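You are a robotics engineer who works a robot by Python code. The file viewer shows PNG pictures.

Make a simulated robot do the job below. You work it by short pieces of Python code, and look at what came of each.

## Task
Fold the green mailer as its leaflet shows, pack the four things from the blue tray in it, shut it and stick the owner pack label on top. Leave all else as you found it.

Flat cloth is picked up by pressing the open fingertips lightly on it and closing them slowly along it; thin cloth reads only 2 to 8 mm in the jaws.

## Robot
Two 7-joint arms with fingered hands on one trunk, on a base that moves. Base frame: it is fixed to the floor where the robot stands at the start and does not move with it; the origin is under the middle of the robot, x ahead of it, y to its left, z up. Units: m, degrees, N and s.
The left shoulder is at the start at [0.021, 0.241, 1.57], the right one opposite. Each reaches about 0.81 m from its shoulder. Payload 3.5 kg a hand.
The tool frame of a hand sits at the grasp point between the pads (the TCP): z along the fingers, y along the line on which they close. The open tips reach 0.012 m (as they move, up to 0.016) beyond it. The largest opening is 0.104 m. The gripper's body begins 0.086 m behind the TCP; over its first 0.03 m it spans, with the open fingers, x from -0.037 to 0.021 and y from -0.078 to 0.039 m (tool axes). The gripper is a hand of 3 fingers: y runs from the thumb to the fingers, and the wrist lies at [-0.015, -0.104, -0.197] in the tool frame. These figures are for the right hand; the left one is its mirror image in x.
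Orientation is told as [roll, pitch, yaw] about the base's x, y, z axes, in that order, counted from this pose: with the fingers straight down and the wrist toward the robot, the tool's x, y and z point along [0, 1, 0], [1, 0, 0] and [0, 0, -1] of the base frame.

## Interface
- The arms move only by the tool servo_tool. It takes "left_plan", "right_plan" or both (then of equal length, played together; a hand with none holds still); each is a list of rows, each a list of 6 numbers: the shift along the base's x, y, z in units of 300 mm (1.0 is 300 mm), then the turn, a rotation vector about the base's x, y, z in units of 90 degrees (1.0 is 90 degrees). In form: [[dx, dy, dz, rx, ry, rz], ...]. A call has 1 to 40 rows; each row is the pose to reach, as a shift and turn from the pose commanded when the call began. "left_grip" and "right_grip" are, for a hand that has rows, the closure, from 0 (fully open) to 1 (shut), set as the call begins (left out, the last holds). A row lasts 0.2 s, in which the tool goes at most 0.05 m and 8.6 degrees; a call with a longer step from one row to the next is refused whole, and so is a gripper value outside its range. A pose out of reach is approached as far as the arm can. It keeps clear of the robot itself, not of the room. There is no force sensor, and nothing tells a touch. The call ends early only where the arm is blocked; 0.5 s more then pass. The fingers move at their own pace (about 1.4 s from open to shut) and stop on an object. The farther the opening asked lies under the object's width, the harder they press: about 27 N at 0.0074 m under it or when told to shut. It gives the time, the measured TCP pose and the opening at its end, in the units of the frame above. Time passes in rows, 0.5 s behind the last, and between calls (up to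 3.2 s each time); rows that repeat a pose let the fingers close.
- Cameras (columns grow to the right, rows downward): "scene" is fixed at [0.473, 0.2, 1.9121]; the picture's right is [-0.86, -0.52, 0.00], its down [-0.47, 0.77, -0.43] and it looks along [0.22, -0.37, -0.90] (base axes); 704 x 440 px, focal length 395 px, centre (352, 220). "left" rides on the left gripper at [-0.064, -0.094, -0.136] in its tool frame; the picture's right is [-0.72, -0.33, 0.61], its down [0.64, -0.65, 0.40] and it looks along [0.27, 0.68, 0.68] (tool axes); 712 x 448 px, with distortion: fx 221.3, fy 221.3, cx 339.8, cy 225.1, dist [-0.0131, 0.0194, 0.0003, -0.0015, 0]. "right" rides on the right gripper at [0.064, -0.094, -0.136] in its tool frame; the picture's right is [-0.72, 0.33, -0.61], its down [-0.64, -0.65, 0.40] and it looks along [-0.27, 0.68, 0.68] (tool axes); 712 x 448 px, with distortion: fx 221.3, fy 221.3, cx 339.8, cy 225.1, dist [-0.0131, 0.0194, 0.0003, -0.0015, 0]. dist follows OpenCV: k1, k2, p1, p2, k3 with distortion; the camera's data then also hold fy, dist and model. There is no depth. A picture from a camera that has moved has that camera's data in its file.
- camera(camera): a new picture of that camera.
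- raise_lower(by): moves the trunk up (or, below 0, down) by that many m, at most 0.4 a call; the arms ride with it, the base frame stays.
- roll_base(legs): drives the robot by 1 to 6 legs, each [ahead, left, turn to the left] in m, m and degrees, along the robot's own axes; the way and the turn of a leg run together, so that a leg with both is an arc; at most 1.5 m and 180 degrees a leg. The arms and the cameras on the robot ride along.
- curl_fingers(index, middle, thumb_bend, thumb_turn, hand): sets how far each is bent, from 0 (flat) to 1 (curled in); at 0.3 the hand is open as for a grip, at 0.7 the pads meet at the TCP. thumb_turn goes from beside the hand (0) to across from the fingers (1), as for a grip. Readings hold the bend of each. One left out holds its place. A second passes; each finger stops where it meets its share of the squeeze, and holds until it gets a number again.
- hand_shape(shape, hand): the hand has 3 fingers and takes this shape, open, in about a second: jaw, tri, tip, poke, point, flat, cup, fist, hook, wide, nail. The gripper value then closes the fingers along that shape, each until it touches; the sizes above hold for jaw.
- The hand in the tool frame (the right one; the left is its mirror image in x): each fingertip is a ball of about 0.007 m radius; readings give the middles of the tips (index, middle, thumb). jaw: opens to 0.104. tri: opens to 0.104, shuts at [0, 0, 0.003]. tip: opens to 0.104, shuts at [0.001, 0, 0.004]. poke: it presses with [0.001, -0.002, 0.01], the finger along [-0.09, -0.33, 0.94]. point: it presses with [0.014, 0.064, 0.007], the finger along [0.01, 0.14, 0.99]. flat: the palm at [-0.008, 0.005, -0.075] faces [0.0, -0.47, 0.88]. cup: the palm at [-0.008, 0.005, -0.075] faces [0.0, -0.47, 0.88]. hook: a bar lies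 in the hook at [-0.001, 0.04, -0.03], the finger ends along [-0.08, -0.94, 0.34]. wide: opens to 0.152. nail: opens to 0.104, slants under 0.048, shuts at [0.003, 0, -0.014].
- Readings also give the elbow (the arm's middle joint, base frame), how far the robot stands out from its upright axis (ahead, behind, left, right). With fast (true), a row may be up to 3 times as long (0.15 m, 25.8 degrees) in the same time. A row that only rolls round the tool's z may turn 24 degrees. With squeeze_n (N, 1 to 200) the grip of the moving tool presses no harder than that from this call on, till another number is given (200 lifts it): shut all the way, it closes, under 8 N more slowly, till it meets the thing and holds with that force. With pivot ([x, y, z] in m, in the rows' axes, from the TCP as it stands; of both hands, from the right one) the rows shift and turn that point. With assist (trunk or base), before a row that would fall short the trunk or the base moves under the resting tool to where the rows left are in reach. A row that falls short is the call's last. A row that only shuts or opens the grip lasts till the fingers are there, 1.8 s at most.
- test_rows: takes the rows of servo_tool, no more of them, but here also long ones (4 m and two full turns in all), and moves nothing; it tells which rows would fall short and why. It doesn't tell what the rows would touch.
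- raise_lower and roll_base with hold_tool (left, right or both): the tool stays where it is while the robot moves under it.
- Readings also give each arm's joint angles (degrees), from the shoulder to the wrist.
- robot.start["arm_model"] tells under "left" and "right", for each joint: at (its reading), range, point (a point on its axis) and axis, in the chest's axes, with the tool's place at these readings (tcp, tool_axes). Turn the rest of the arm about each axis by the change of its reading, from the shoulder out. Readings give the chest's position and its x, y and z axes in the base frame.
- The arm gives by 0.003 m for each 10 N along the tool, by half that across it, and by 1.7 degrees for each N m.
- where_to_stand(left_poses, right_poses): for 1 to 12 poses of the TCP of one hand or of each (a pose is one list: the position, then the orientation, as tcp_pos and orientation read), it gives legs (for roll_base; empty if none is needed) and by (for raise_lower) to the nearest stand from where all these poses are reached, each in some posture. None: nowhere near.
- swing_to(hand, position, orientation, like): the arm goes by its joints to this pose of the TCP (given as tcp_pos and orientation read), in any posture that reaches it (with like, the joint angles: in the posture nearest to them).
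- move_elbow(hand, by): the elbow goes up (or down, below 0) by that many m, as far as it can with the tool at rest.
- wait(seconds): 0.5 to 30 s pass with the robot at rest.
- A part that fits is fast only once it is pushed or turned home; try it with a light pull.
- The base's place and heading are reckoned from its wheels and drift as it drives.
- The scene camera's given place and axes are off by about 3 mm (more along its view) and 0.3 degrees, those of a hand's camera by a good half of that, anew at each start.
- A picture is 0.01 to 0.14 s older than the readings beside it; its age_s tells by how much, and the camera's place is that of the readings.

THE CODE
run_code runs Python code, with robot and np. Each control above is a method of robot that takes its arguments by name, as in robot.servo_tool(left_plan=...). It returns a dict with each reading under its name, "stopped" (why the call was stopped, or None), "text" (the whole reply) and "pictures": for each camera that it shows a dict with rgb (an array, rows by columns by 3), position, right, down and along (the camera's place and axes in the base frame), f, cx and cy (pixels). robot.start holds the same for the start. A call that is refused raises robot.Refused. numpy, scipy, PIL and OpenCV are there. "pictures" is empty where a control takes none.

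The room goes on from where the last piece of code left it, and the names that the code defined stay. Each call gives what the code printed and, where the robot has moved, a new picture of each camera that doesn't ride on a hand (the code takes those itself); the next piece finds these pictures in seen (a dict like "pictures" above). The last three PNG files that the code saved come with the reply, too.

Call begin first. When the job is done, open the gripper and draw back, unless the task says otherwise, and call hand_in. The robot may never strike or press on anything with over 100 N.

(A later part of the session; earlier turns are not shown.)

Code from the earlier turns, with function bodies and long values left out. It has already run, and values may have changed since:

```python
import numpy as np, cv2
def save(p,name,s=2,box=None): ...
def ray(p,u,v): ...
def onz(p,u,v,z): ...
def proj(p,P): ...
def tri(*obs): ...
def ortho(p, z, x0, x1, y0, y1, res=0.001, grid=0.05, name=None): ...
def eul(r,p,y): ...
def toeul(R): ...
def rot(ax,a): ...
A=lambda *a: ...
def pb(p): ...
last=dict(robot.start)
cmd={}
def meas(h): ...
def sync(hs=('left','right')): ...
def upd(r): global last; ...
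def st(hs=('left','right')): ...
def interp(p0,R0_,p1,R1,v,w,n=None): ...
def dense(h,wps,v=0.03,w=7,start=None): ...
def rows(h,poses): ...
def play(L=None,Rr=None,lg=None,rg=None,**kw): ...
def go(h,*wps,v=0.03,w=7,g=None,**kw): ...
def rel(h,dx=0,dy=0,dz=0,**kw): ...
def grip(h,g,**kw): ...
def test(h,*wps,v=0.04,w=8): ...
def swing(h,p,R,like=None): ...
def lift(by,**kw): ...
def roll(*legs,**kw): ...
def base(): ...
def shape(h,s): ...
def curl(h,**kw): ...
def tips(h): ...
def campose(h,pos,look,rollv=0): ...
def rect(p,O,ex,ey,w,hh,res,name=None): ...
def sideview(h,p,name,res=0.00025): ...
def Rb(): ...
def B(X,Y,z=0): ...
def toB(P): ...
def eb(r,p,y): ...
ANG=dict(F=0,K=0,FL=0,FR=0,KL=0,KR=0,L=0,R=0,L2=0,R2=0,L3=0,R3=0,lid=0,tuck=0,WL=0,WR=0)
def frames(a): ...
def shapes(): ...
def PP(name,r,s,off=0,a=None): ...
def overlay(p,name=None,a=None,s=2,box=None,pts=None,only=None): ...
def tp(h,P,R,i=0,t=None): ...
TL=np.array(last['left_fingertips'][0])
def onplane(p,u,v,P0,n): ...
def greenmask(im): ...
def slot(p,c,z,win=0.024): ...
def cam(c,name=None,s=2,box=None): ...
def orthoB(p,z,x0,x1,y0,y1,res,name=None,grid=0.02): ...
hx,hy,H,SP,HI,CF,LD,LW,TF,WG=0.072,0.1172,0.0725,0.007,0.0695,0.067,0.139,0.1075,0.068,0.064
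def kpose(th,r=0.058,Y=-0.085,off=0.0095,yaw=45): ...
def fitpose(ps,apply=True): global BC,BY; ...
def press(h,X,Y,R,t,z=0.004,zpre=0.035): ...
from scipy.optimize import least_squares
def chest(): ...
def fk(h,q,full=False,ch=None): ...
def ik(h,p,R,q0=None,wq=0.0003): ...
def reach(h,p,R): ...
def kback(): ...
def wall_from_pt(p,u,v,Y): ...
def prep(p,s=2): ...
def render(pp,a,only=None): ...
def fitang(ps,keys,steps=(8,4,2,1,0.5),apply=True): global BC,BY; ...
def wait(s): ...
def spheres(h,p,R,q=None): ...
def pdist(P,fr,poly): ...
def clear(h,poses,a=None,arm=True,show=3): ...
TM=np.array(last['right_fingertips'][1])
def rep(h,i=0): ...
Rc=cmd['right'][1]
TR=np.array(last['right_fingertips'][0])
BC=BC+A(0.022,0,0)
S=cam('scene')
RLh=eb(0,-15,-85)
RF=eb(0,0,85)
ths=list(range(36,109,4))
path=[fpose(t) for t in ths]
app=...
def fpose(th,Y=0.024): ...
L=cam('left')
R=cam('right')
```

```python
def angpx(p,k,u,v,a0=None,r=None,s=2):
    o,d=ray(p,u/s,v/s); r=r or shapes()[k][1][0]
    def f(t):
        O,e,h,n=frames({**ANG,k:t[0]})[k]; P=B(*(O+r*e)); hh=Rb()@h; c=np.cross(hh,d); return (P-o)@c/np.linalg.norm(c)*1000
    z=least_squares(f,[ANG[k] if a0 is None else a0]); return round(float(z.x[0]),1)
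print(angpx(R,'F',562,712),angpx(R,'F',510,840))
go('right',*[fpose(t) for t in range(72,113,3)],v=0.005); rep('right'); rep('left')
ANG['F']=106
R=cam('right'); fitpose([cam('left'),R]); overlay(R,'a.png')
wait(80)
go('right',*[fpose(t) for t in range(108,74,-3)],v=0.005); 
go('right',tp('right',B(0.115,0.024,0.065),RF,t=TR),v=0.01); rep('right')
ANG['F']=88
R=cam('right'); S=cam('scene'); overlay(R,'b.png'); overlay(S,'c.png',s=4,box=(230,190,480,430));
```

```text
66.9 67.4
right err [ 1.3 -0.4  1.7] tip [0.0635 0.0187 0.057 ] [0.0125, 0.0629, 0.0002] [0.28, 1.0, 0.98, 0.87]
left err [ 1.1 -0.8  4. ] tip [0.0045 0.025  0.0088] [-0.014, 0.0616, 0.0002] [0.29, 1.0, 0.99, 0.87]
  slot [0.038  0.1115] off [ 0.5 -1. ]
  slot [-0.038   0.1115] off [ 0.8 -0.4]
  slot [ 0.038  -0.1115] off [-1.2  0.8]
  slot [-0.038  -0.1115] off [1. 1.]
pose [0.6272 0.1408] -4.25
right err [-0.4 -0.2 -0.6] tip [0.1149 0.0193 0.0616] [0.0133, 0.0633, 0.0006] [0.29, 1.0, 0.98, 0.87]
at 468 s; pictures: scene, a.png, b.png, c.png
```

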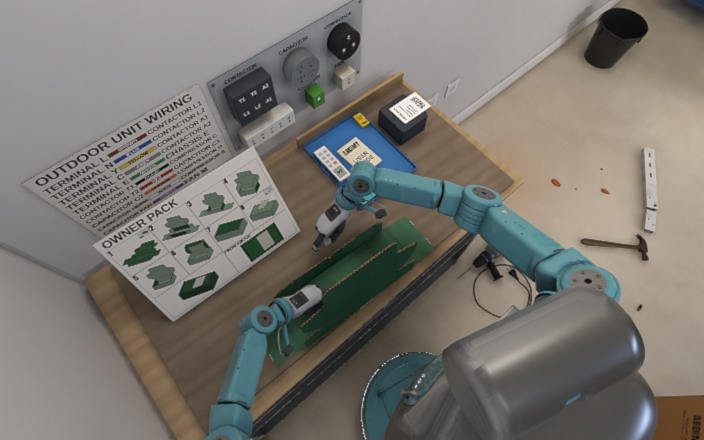

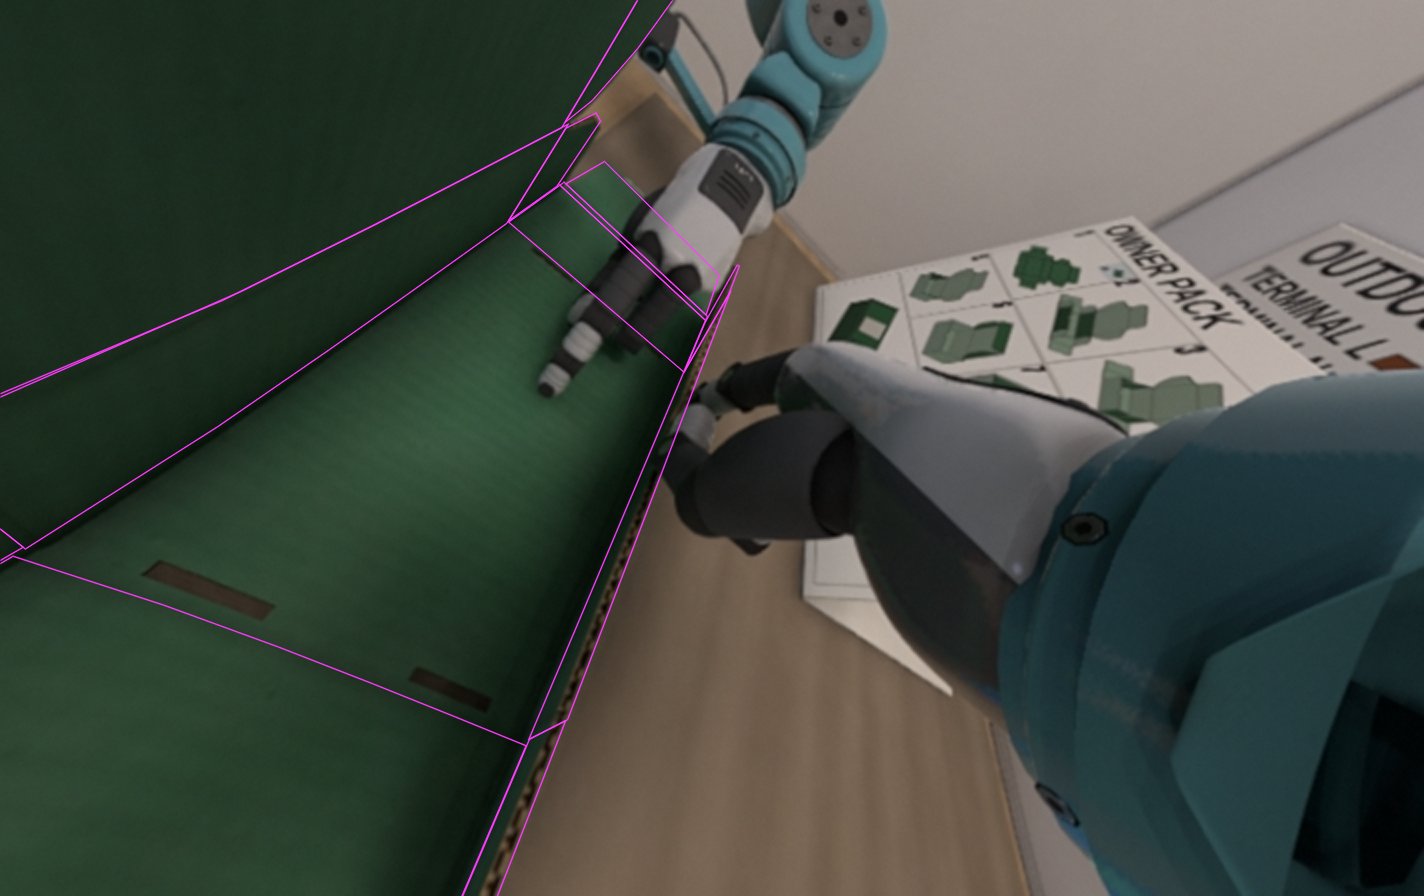

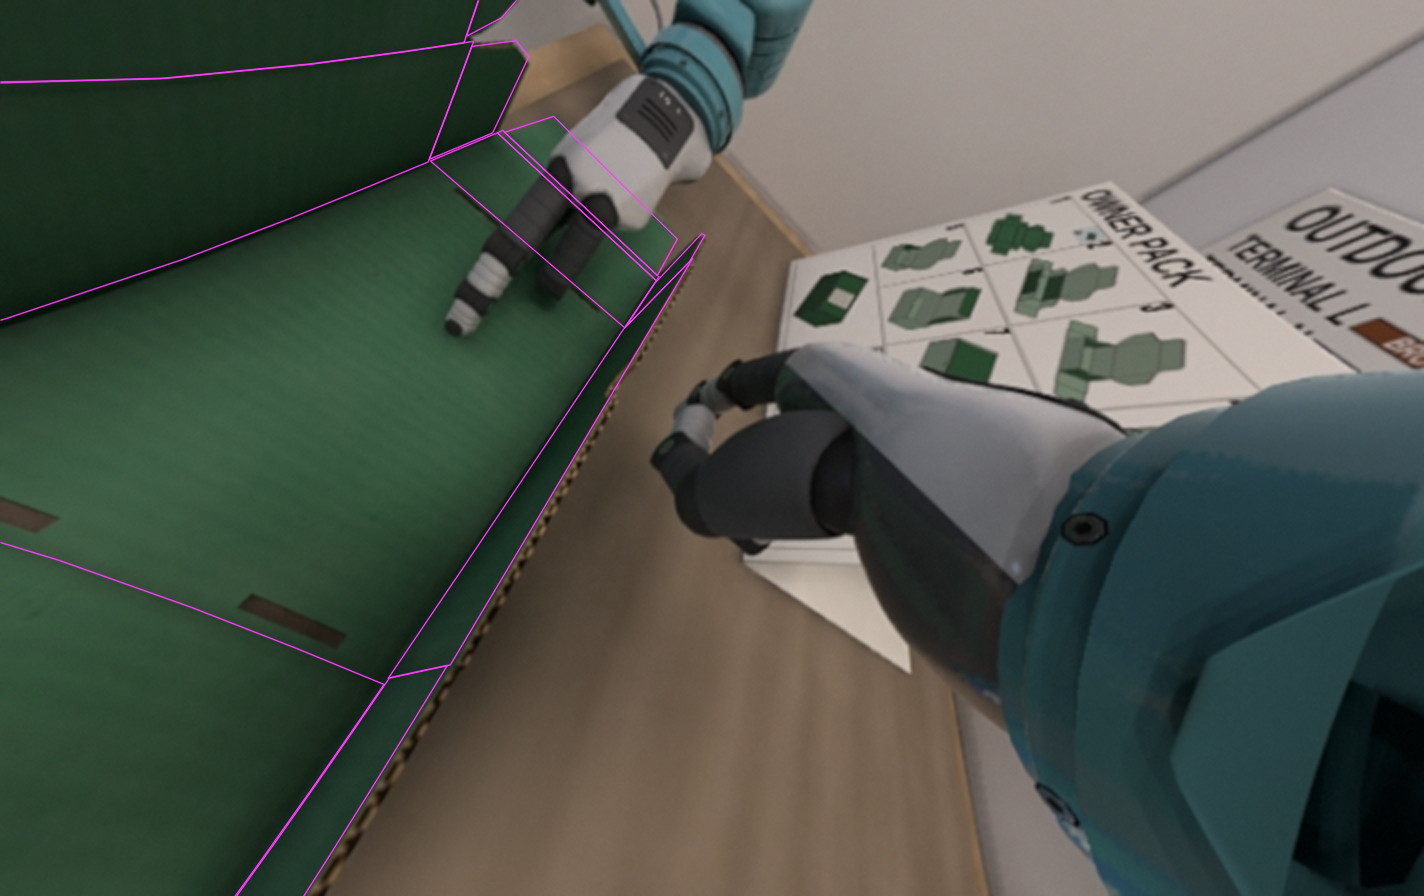

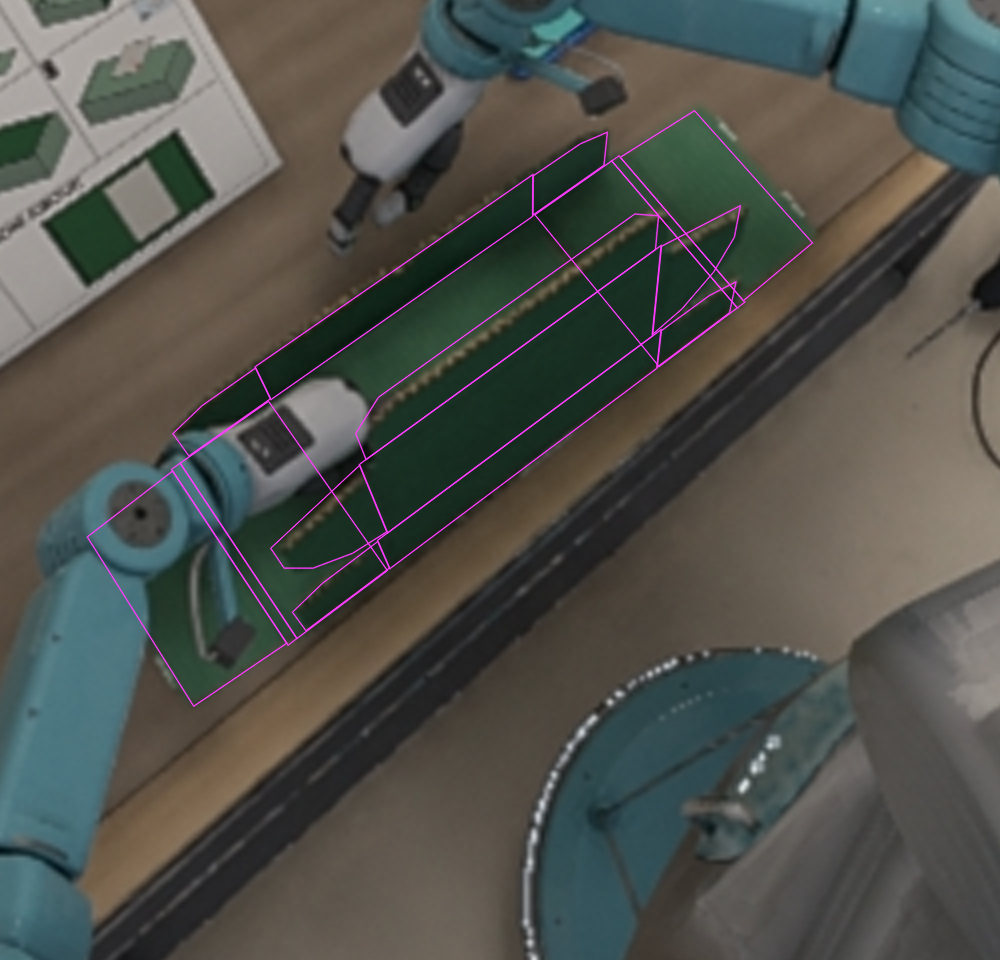

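```python
print(angpx(R,'F',385,787),angpx(R,'F',520,560))
go('right',*[fpose(t) for t in range(81,113,3)],v=0.005); wait(22)
go('right',*[fpose(t) for t in range(108,74,-3)],tp('right',B(0.115,0.024,0.065),RF,t=TR),v=0.006)
R=cam('right'); ANG['F']=90; overlay(R,'a.png')
TR=A(0.0138,0.0635,0.0)
def cpose(h,k,ph,r=0.05,z=0.035,off=0.009,pit=-10,yaw=90):
    t=TR if h=='right' else TLc
    return tp(h,PP(k,r,z,-off,{k:ph}),eb(0,pit,yaw if h=='right' else -yaw),t=t)
TLc=A(-0.0138,0.063,0.0)
app=[tp('right',B(0.115,-0.02,0.11),RF,t=TR),tp('right',B(0.10,-0.165,0.11),eb(0,-10,90),t=TR),cpose('right','FR',0,off=0.022)]
phs=list(range(0,115,6)); path=[cpose('right','FR',p) for p in phs]
clear('right',dense('right',app)); clear('right',path,a=[{'FR':p} for p in phs]); print(test('right',*app,*path))
print(toB(path[0][0]+path[0][1]@TR), (app[-1][0]+app[-1][1]@TR))
```

```text
86.6 86.4
right reach 0.531 [(('knuck', 'FR'), 0.059, 10), (('palm2', 'FR'), 0.08, 10), (('fore', 'WR'), 0.08, 0)] [ 56.  37. -48.  60. 102. -76. -82.]
right reach 0.519 [(('knuck', 'F'), 0.05, 19), (('knuck', 'FR'), 0.05, 19), (('palm2', 'F'), 0.072, 19)] [ 46.  43. -48.  88.  97. -65. -64.]
every row is in reach
right fingertips at the last pose, as now bent (base frame): [[0.623, -0.163, 0.866], [0.614, -0.245, 0.91], [0.604, -0.195, 0.887]]
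[ 0.081  -0.1652  0.0365] [ 0.70868939 -0.03092732  0.8675    ]
at 497 s; pictures: scene, a.png
```

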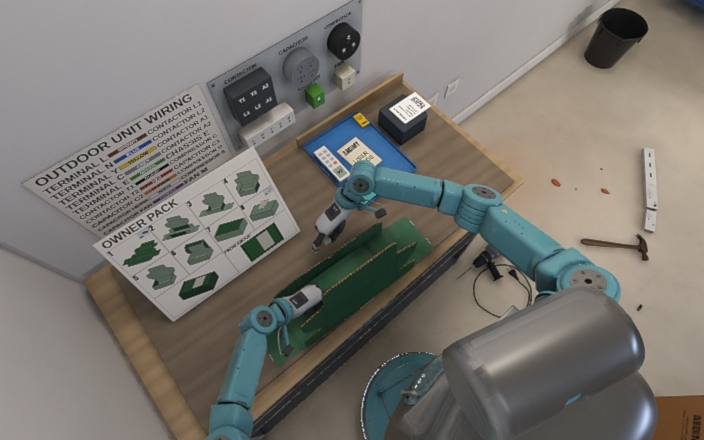

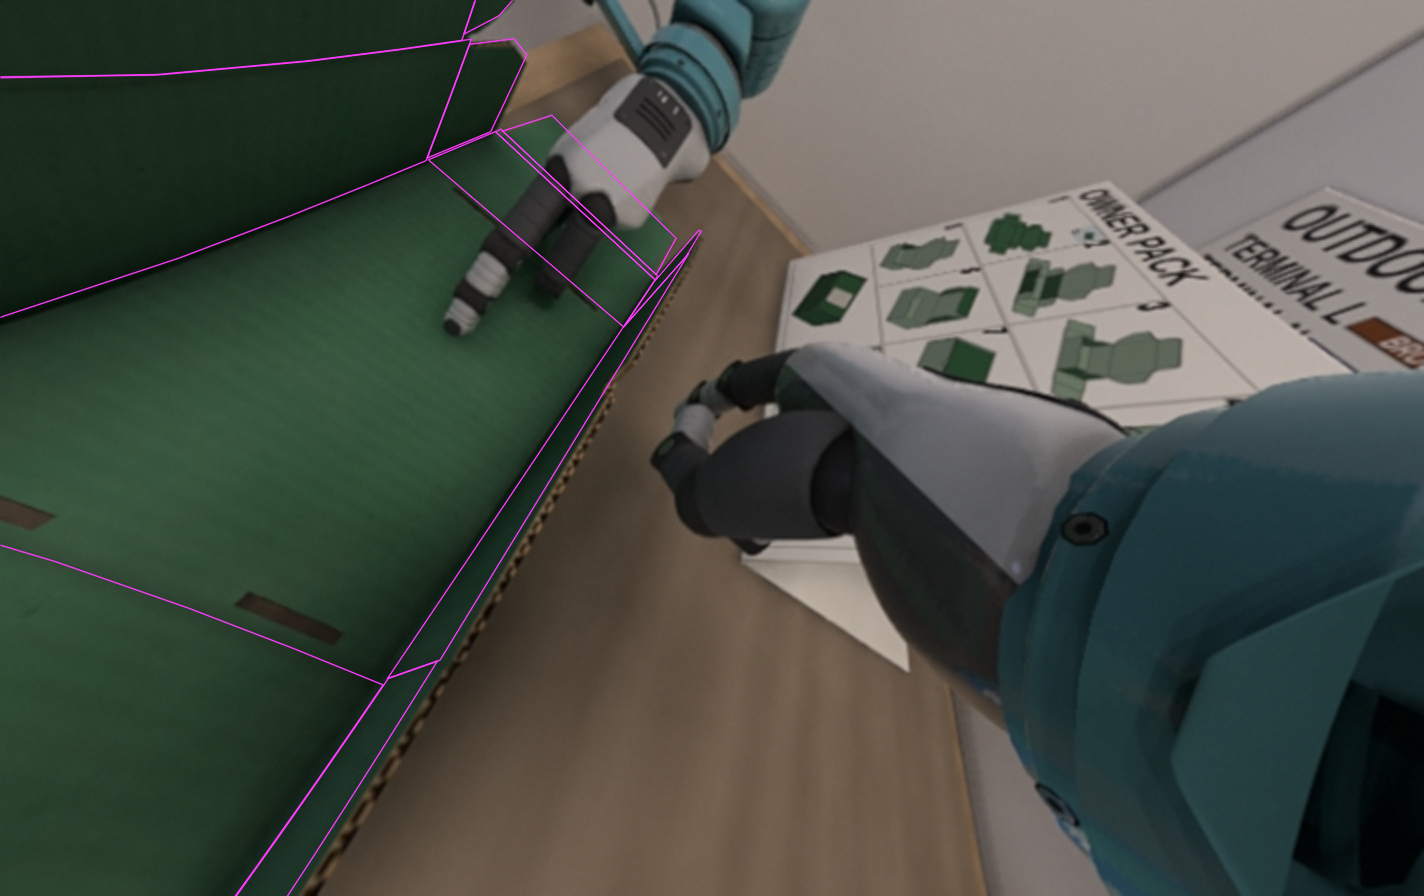

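```python
print(angpx(R,'F',385,780),angpx(R,'F',520,556))
go('right',*[fpose(t) for t in range(81,118,3)],v=0.005); R=cam('right'); overlay(R,'b.png',a={'F':114}); wait(45)
go('right',*[fpose(t) for t in range(114,74,-3)],tp('right',B(0.115,0.024,0.065),RF,t=TR),v=0.006)
R=cam('right'); ANG['F']=90; overlay(R,'a.png'); L=cam('left'); fitpose([L,R])
```

```text
87.2 86.7
  slot [0.038  0.1115] off [-1.2 -1.3]
  slot [-0.038   0.1115] off [-0.9 -1.2]
  slot [ 0.038  -0.1115] off [-1.7  1.7]
pose [0.6259 0.1405] -4.34
at 549 s; pictures: scene, b.png, a.png
```

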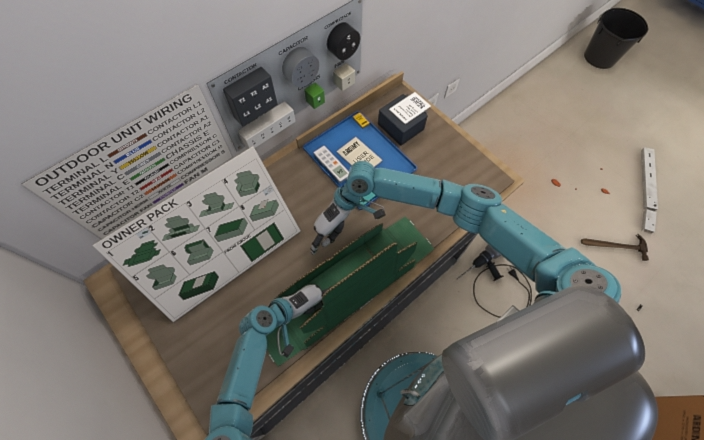

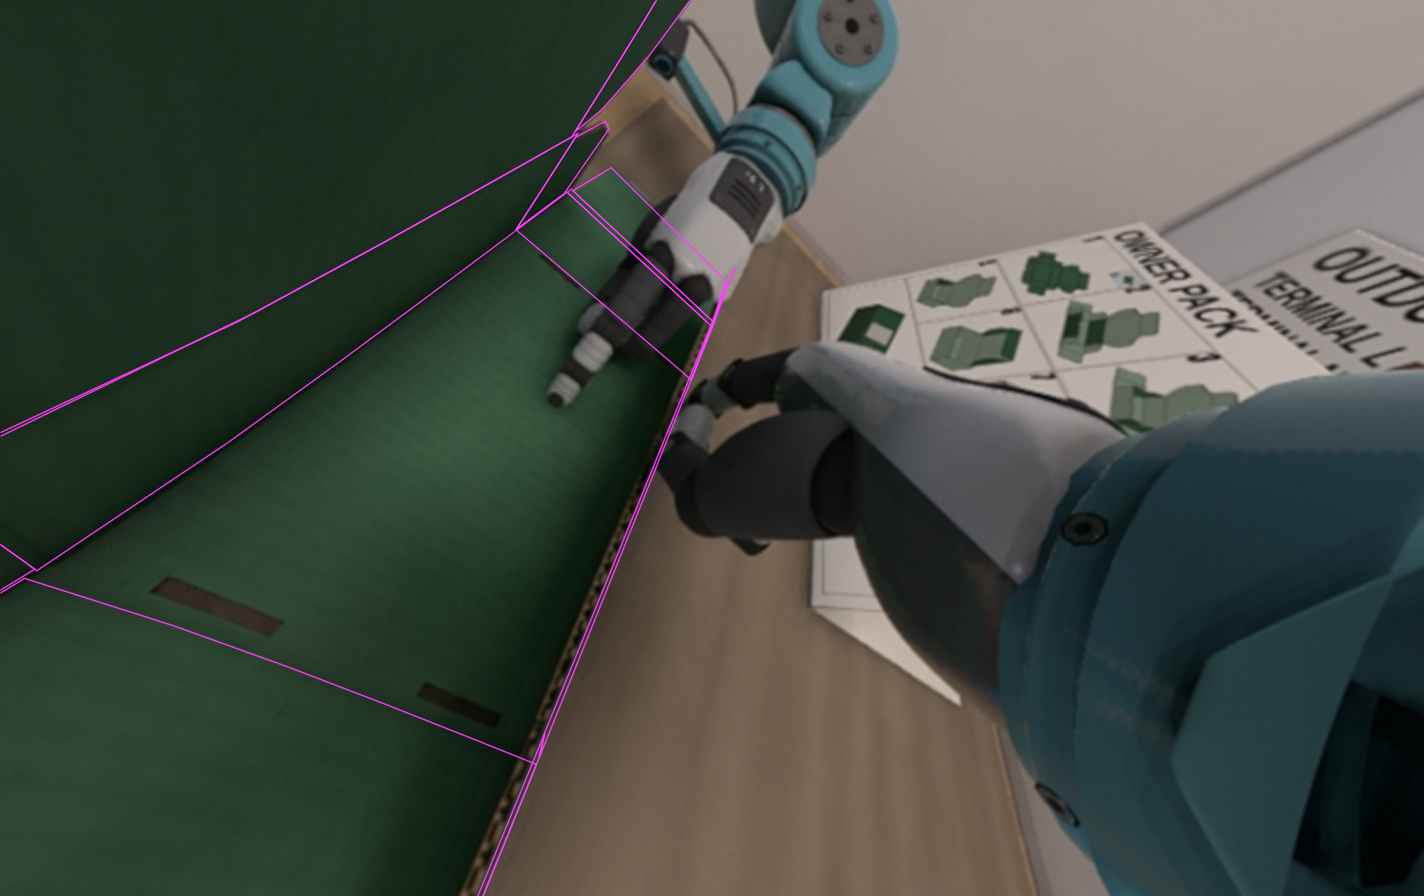

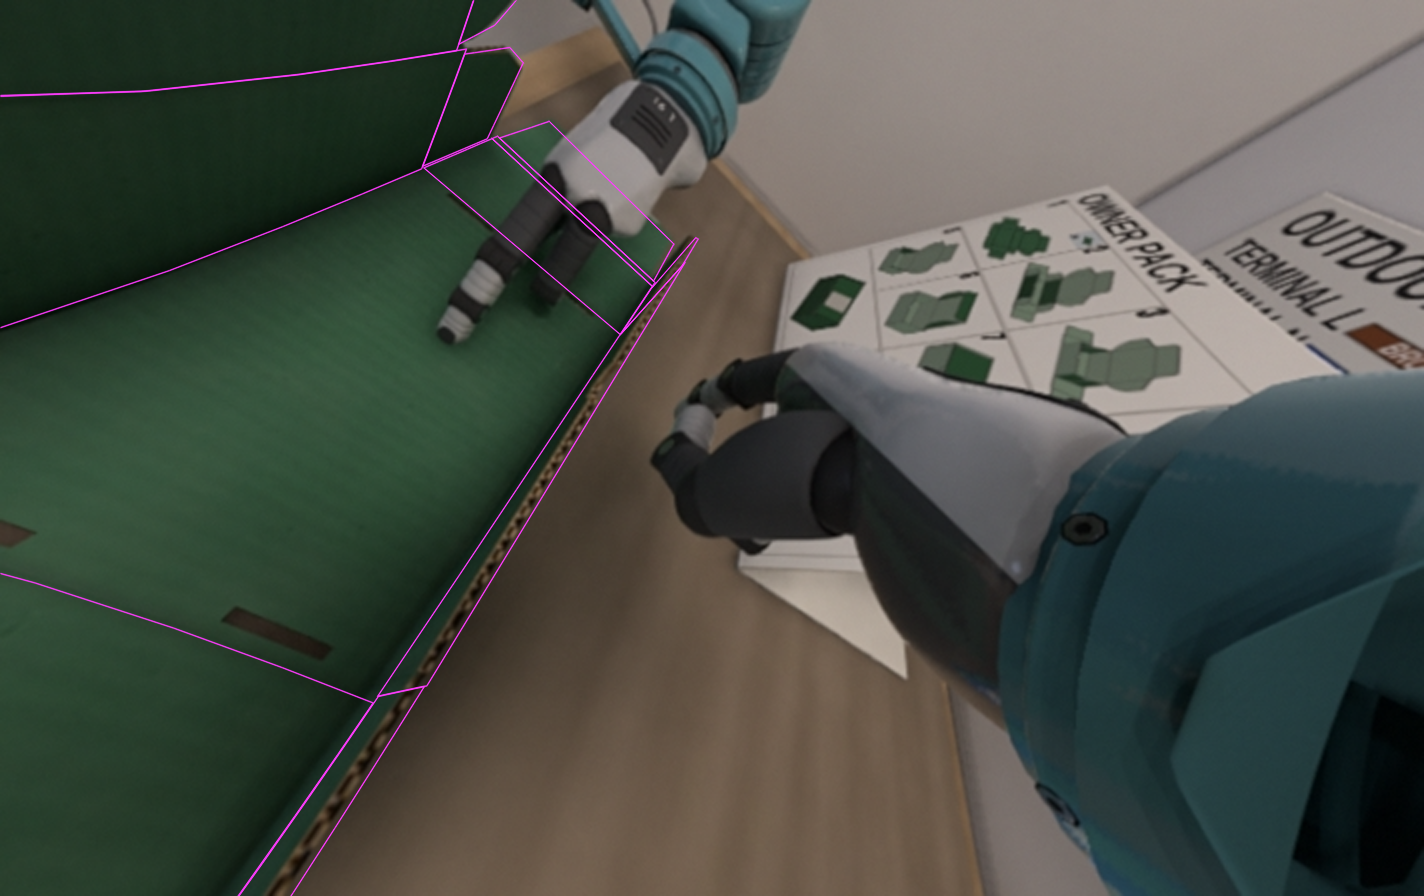

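```python
ANG['F']=angpx(R,'F',385,735); print(ANG['F'])
ANG['F']=91
app=[tp('right',B(0.115,-0.02,0.11),RF,t=TR),tp('right',B(0.10,-0.165,0.11),eb(0,-10,90),t=TR),cpose('right','FR',0,off=0.022)]
go('right',*app,v=0.025); R=cam('right'); overlay(R,'a.png')
go('right',*[cpose('right','FR',p) for p in range(0,61,5)],v=0.006); rep('right'); R=cam('right'); overlay(R,'b.png',a={'FR':58})
go('right',*[cpose('right','FR',p) for p in range(60,116,5)],v=0.006); rep('right'); ANG['FR']=113; R=cam('right'); overlay(R,'c.png')
```

```text
90.2
right err [-0.4 -1.8 -2.1] tip [ 0.0321 -0.1509  0.0344] [0.0139, 0.0625, -0.001] [0.28, 1.0, 0.98, 0.87]
right err [ 0.8  0.  -0.5] tip [ 0.0229 -0.104   0.0352] [0.0139, 0.0618, -0.0003] [0.29, 1.0, 0.98, 0.87]
at 558 s; pictures: scene, a.png, b.png, c.png
```

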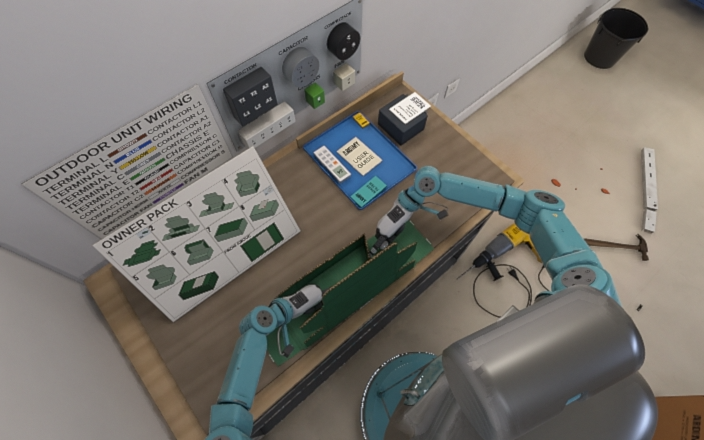

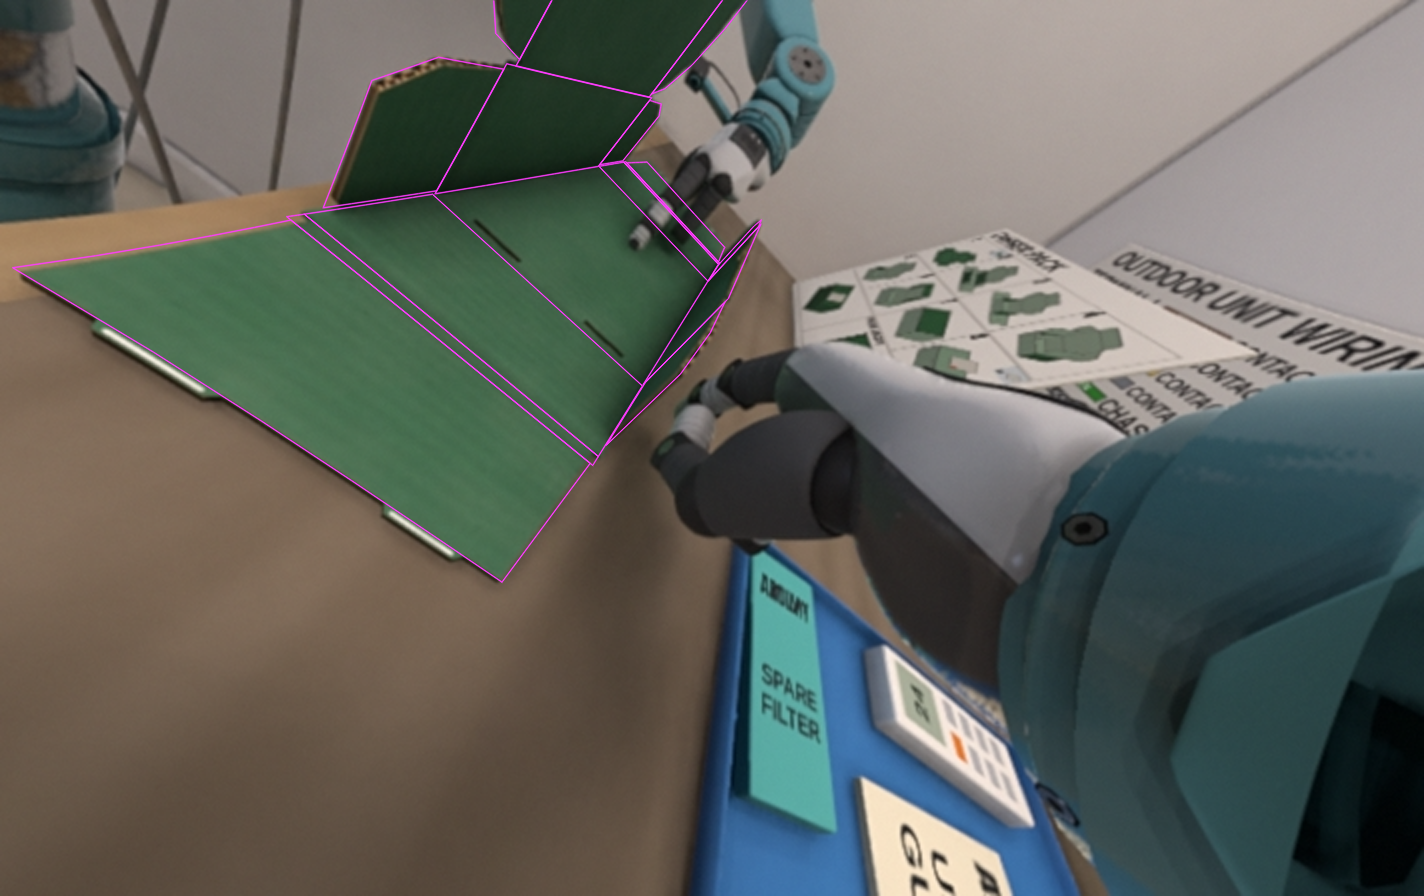

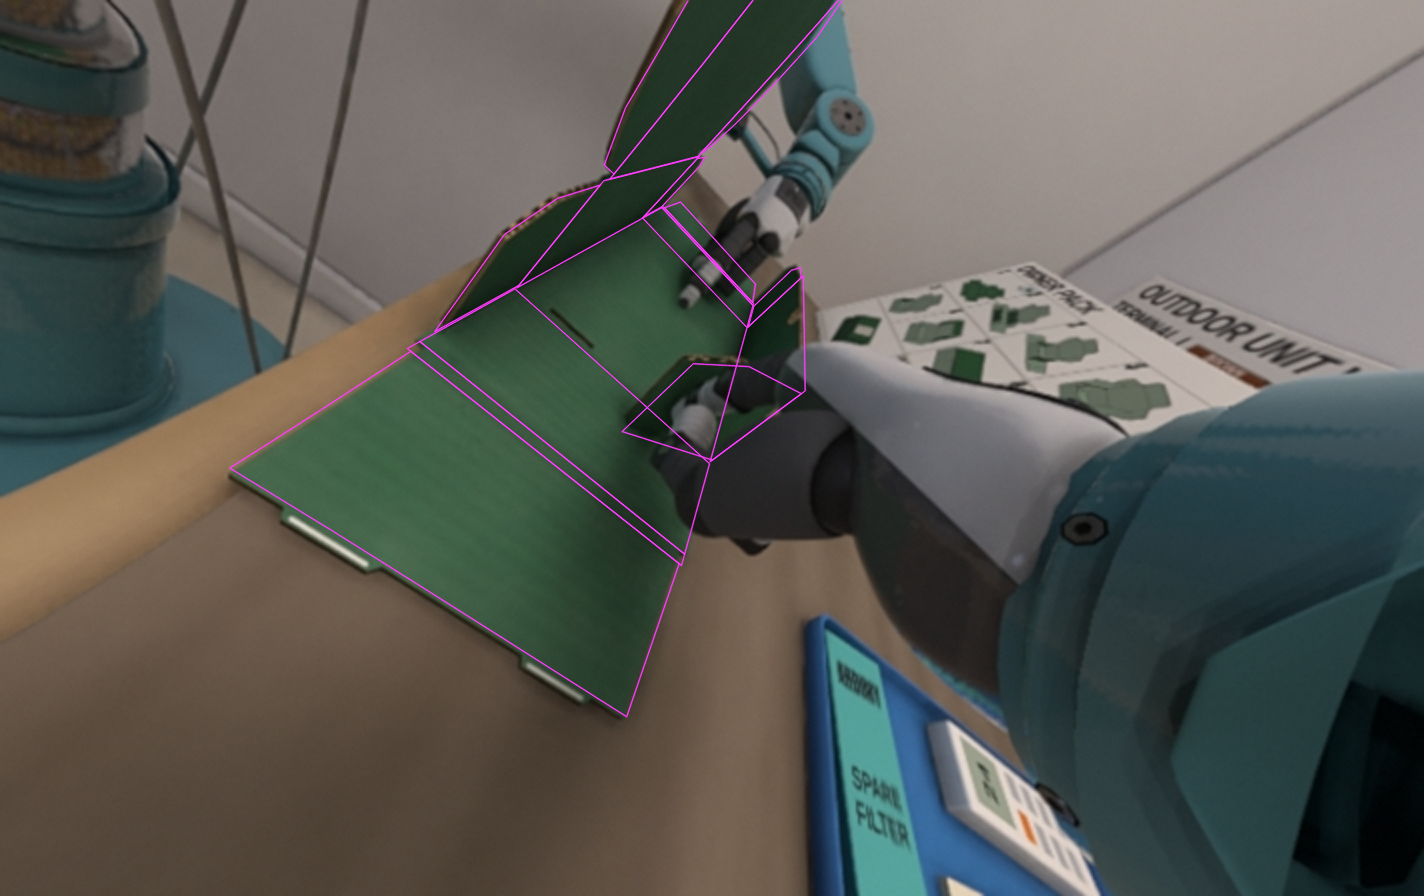

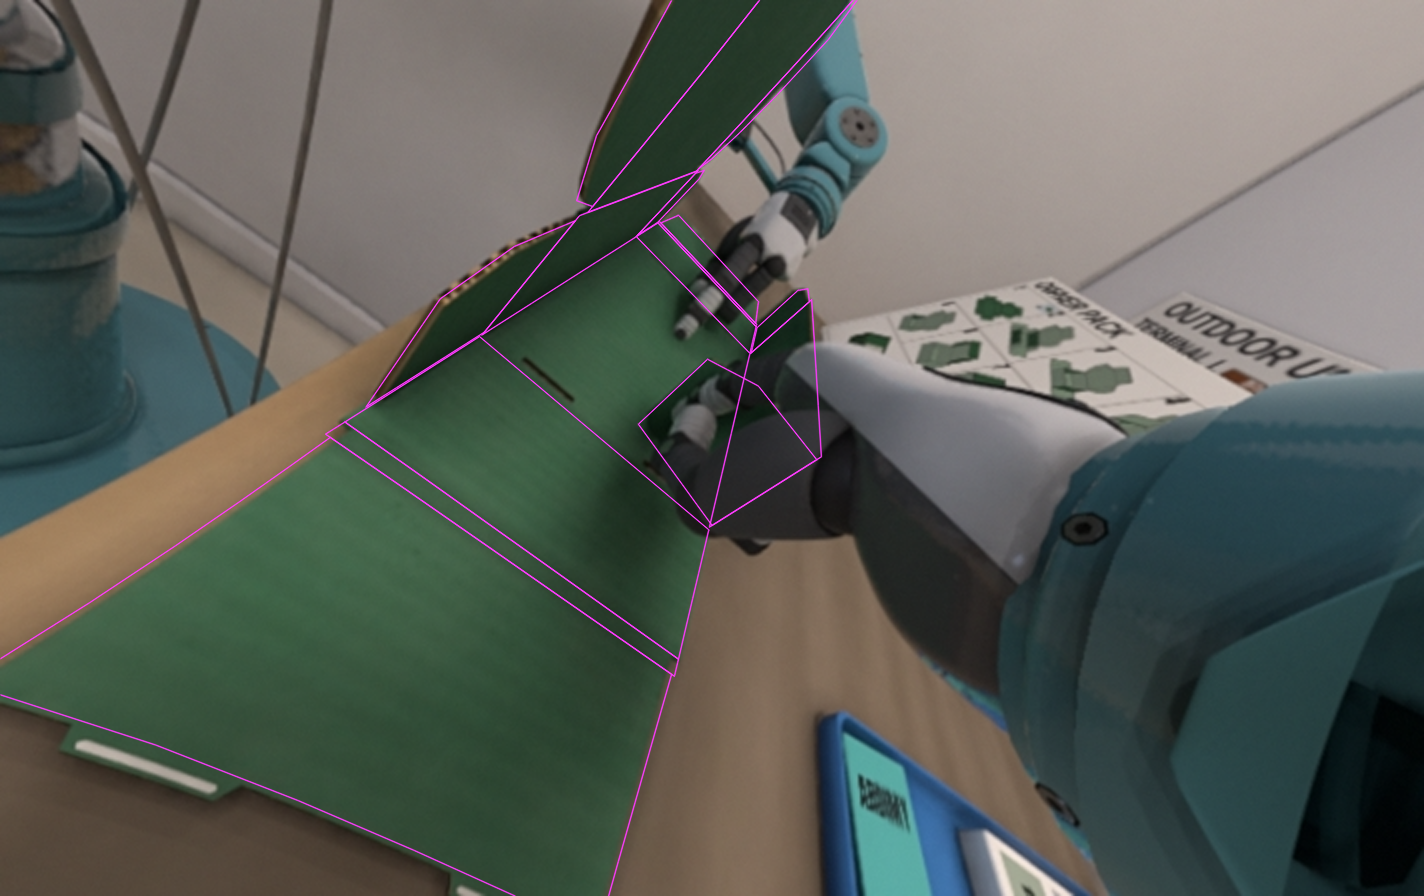

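```python
wait(70)
go('right',*[cpose('right','FR',p,off=0.011) for p in range(110,69,-8)],tp('right',B(0.0,-0.2,0.045),eb(0,-10,90),t=TR),v=0.008)
ANG['FR']=90; R=cam('right'); overlay(R,'a.png')
app=[tp('right',B(-0.02,-0.215,0.04),eb(0,-12,90),t=TR),tp('right',B(-0.095,-0.215,0.04),eb(0,-12,90),t=TR),cpose('right','KR',0,off=0.022,pit=-12)]
phs=list(range(0,116,5)); path=[cpose('right','KR',p,pit=-12) for p in phs]
clear('right',dense('right',app)); clear('right',path[::3],a=[{'KR':p} for p in phs[::3]]); print(test('right',*app,*path))
go('right',*app,v=0.02); R=cam('right'); overlay(R,'b.png'); st('right')
```

```text
right reach 0.444 [(('knuck', 'WR'), 0.043, 5), (('knuck', 'KR'), 0.051, 5), (('palm2', 'WR'), 0.064, 5)] [ 26.  67. -44. 112. 107. -52. -69.]
right reach 0.426 [(('knuck', 'WR'), 0.039, 7), (('palm2', 'WR'), 0.047, 7), (('knuck', 'KR'), 0.05, 0)] [ 40.  50. -49.  98.  99. -59. -64.]
every row is in reach
right fingertips at the last pose, as now bent (base frame): [[0.582, -0.146, 0.862], [0.573, -0.229, 0.904], [0.563, -0.178, 0.881]]
right pos [ 0.5305 -0.081   0.8557] rpy [  0.  -12.1  85.7] err mm [-1.3 -0.7 -0.4] deg 0.1 w 0.0 J [25.2, 67.2, -43.1, 112.5, 106.9, -51.6, -69.4] elb [ 0.31 -0.37  1.1 ]
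at 634 s; pictures: scene, a.png, b.png
```

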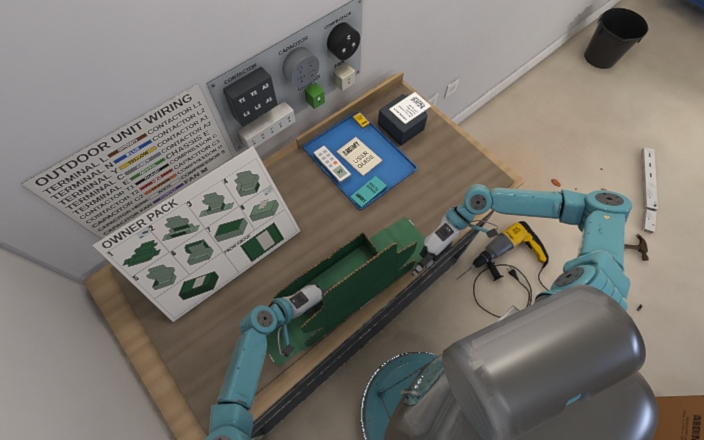

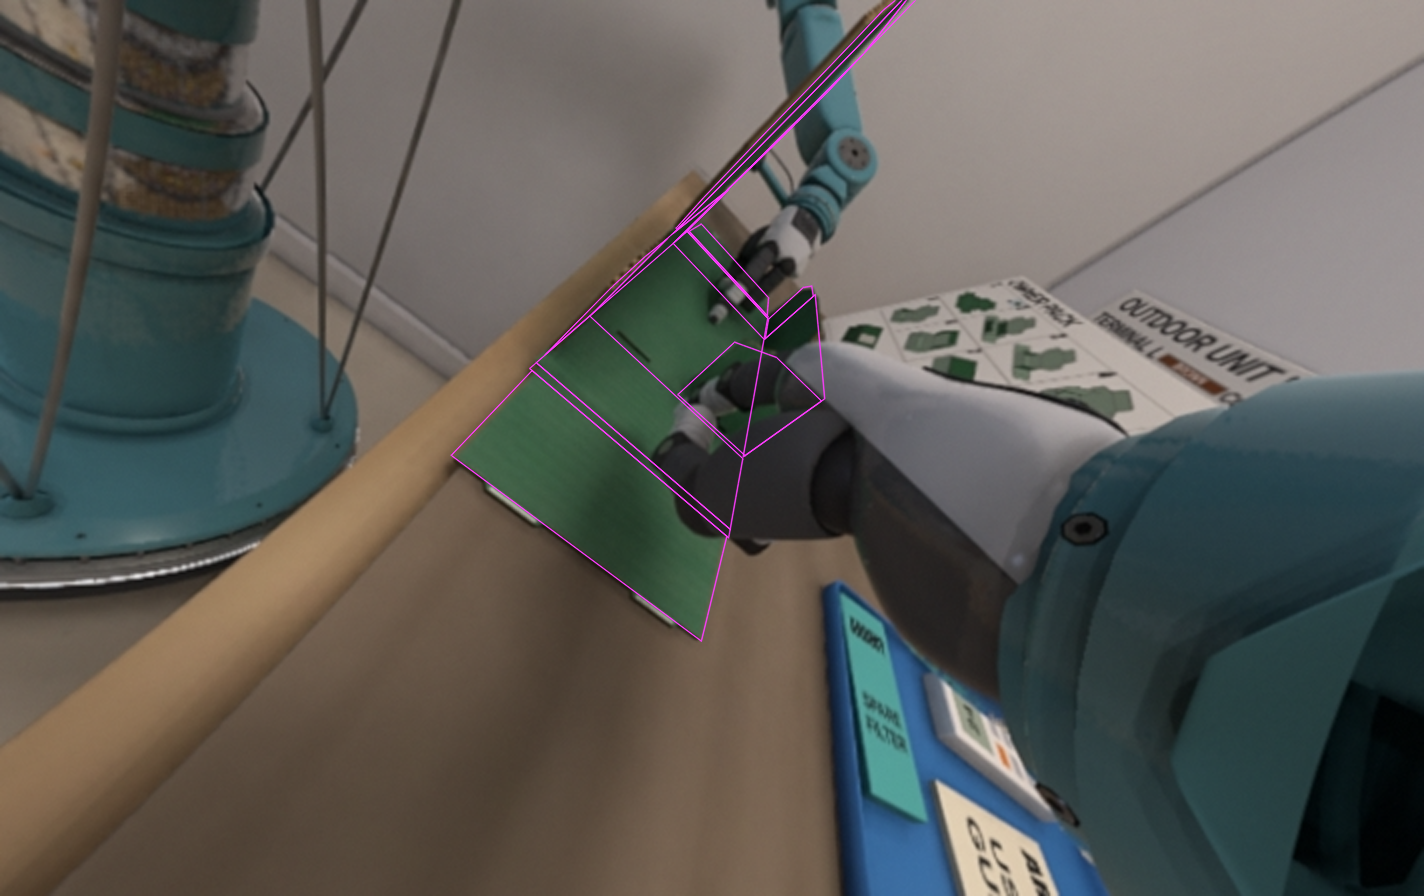

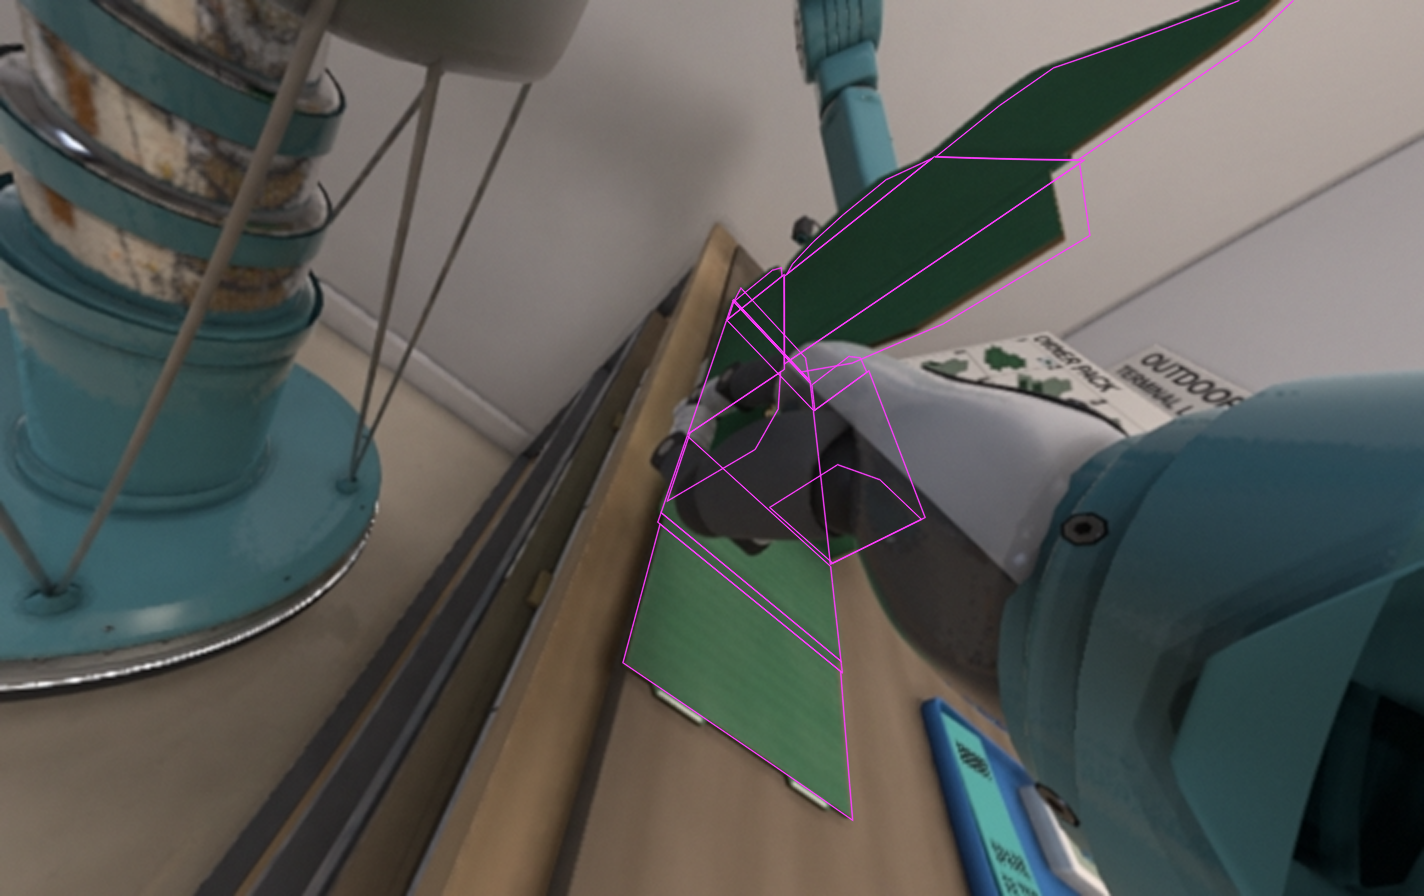

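```python
ANG['K']=93
go('right',*[cpose('right','KR',p,pit=-12,z=0.03) for p in range(0,61,5)],v=0.006); rep('right'); R=cam('right'); overlay(R,'a.png',a={'KR':58})
go('right',*[cpose('right','KR',p,pit=-12,z=0.03) for p in range(60,116,5)],v=0.006); rep('right'); ANG['KR']=113; R=cam('right'); overlay(R,'b.png'); L=cam('left'); overlay(L,'c.png')
```

```text
right err [ 0.7 -0.2 -1.2] tip [-0.031  -0.1495  0.0272] [0.0136, 0.062, 0.0009] [0.29, 1.0, 0.98, 0.87]
right err [-0.1 -0.4 -2.2] tip [-0.0201 -0.1031  0.0273] [0.0124, 0.0632, -0.0006] [0.29, 1.0, 0.98, 0.87]
at 641 s; pictures: scene, a.png, b.png, c.png
```

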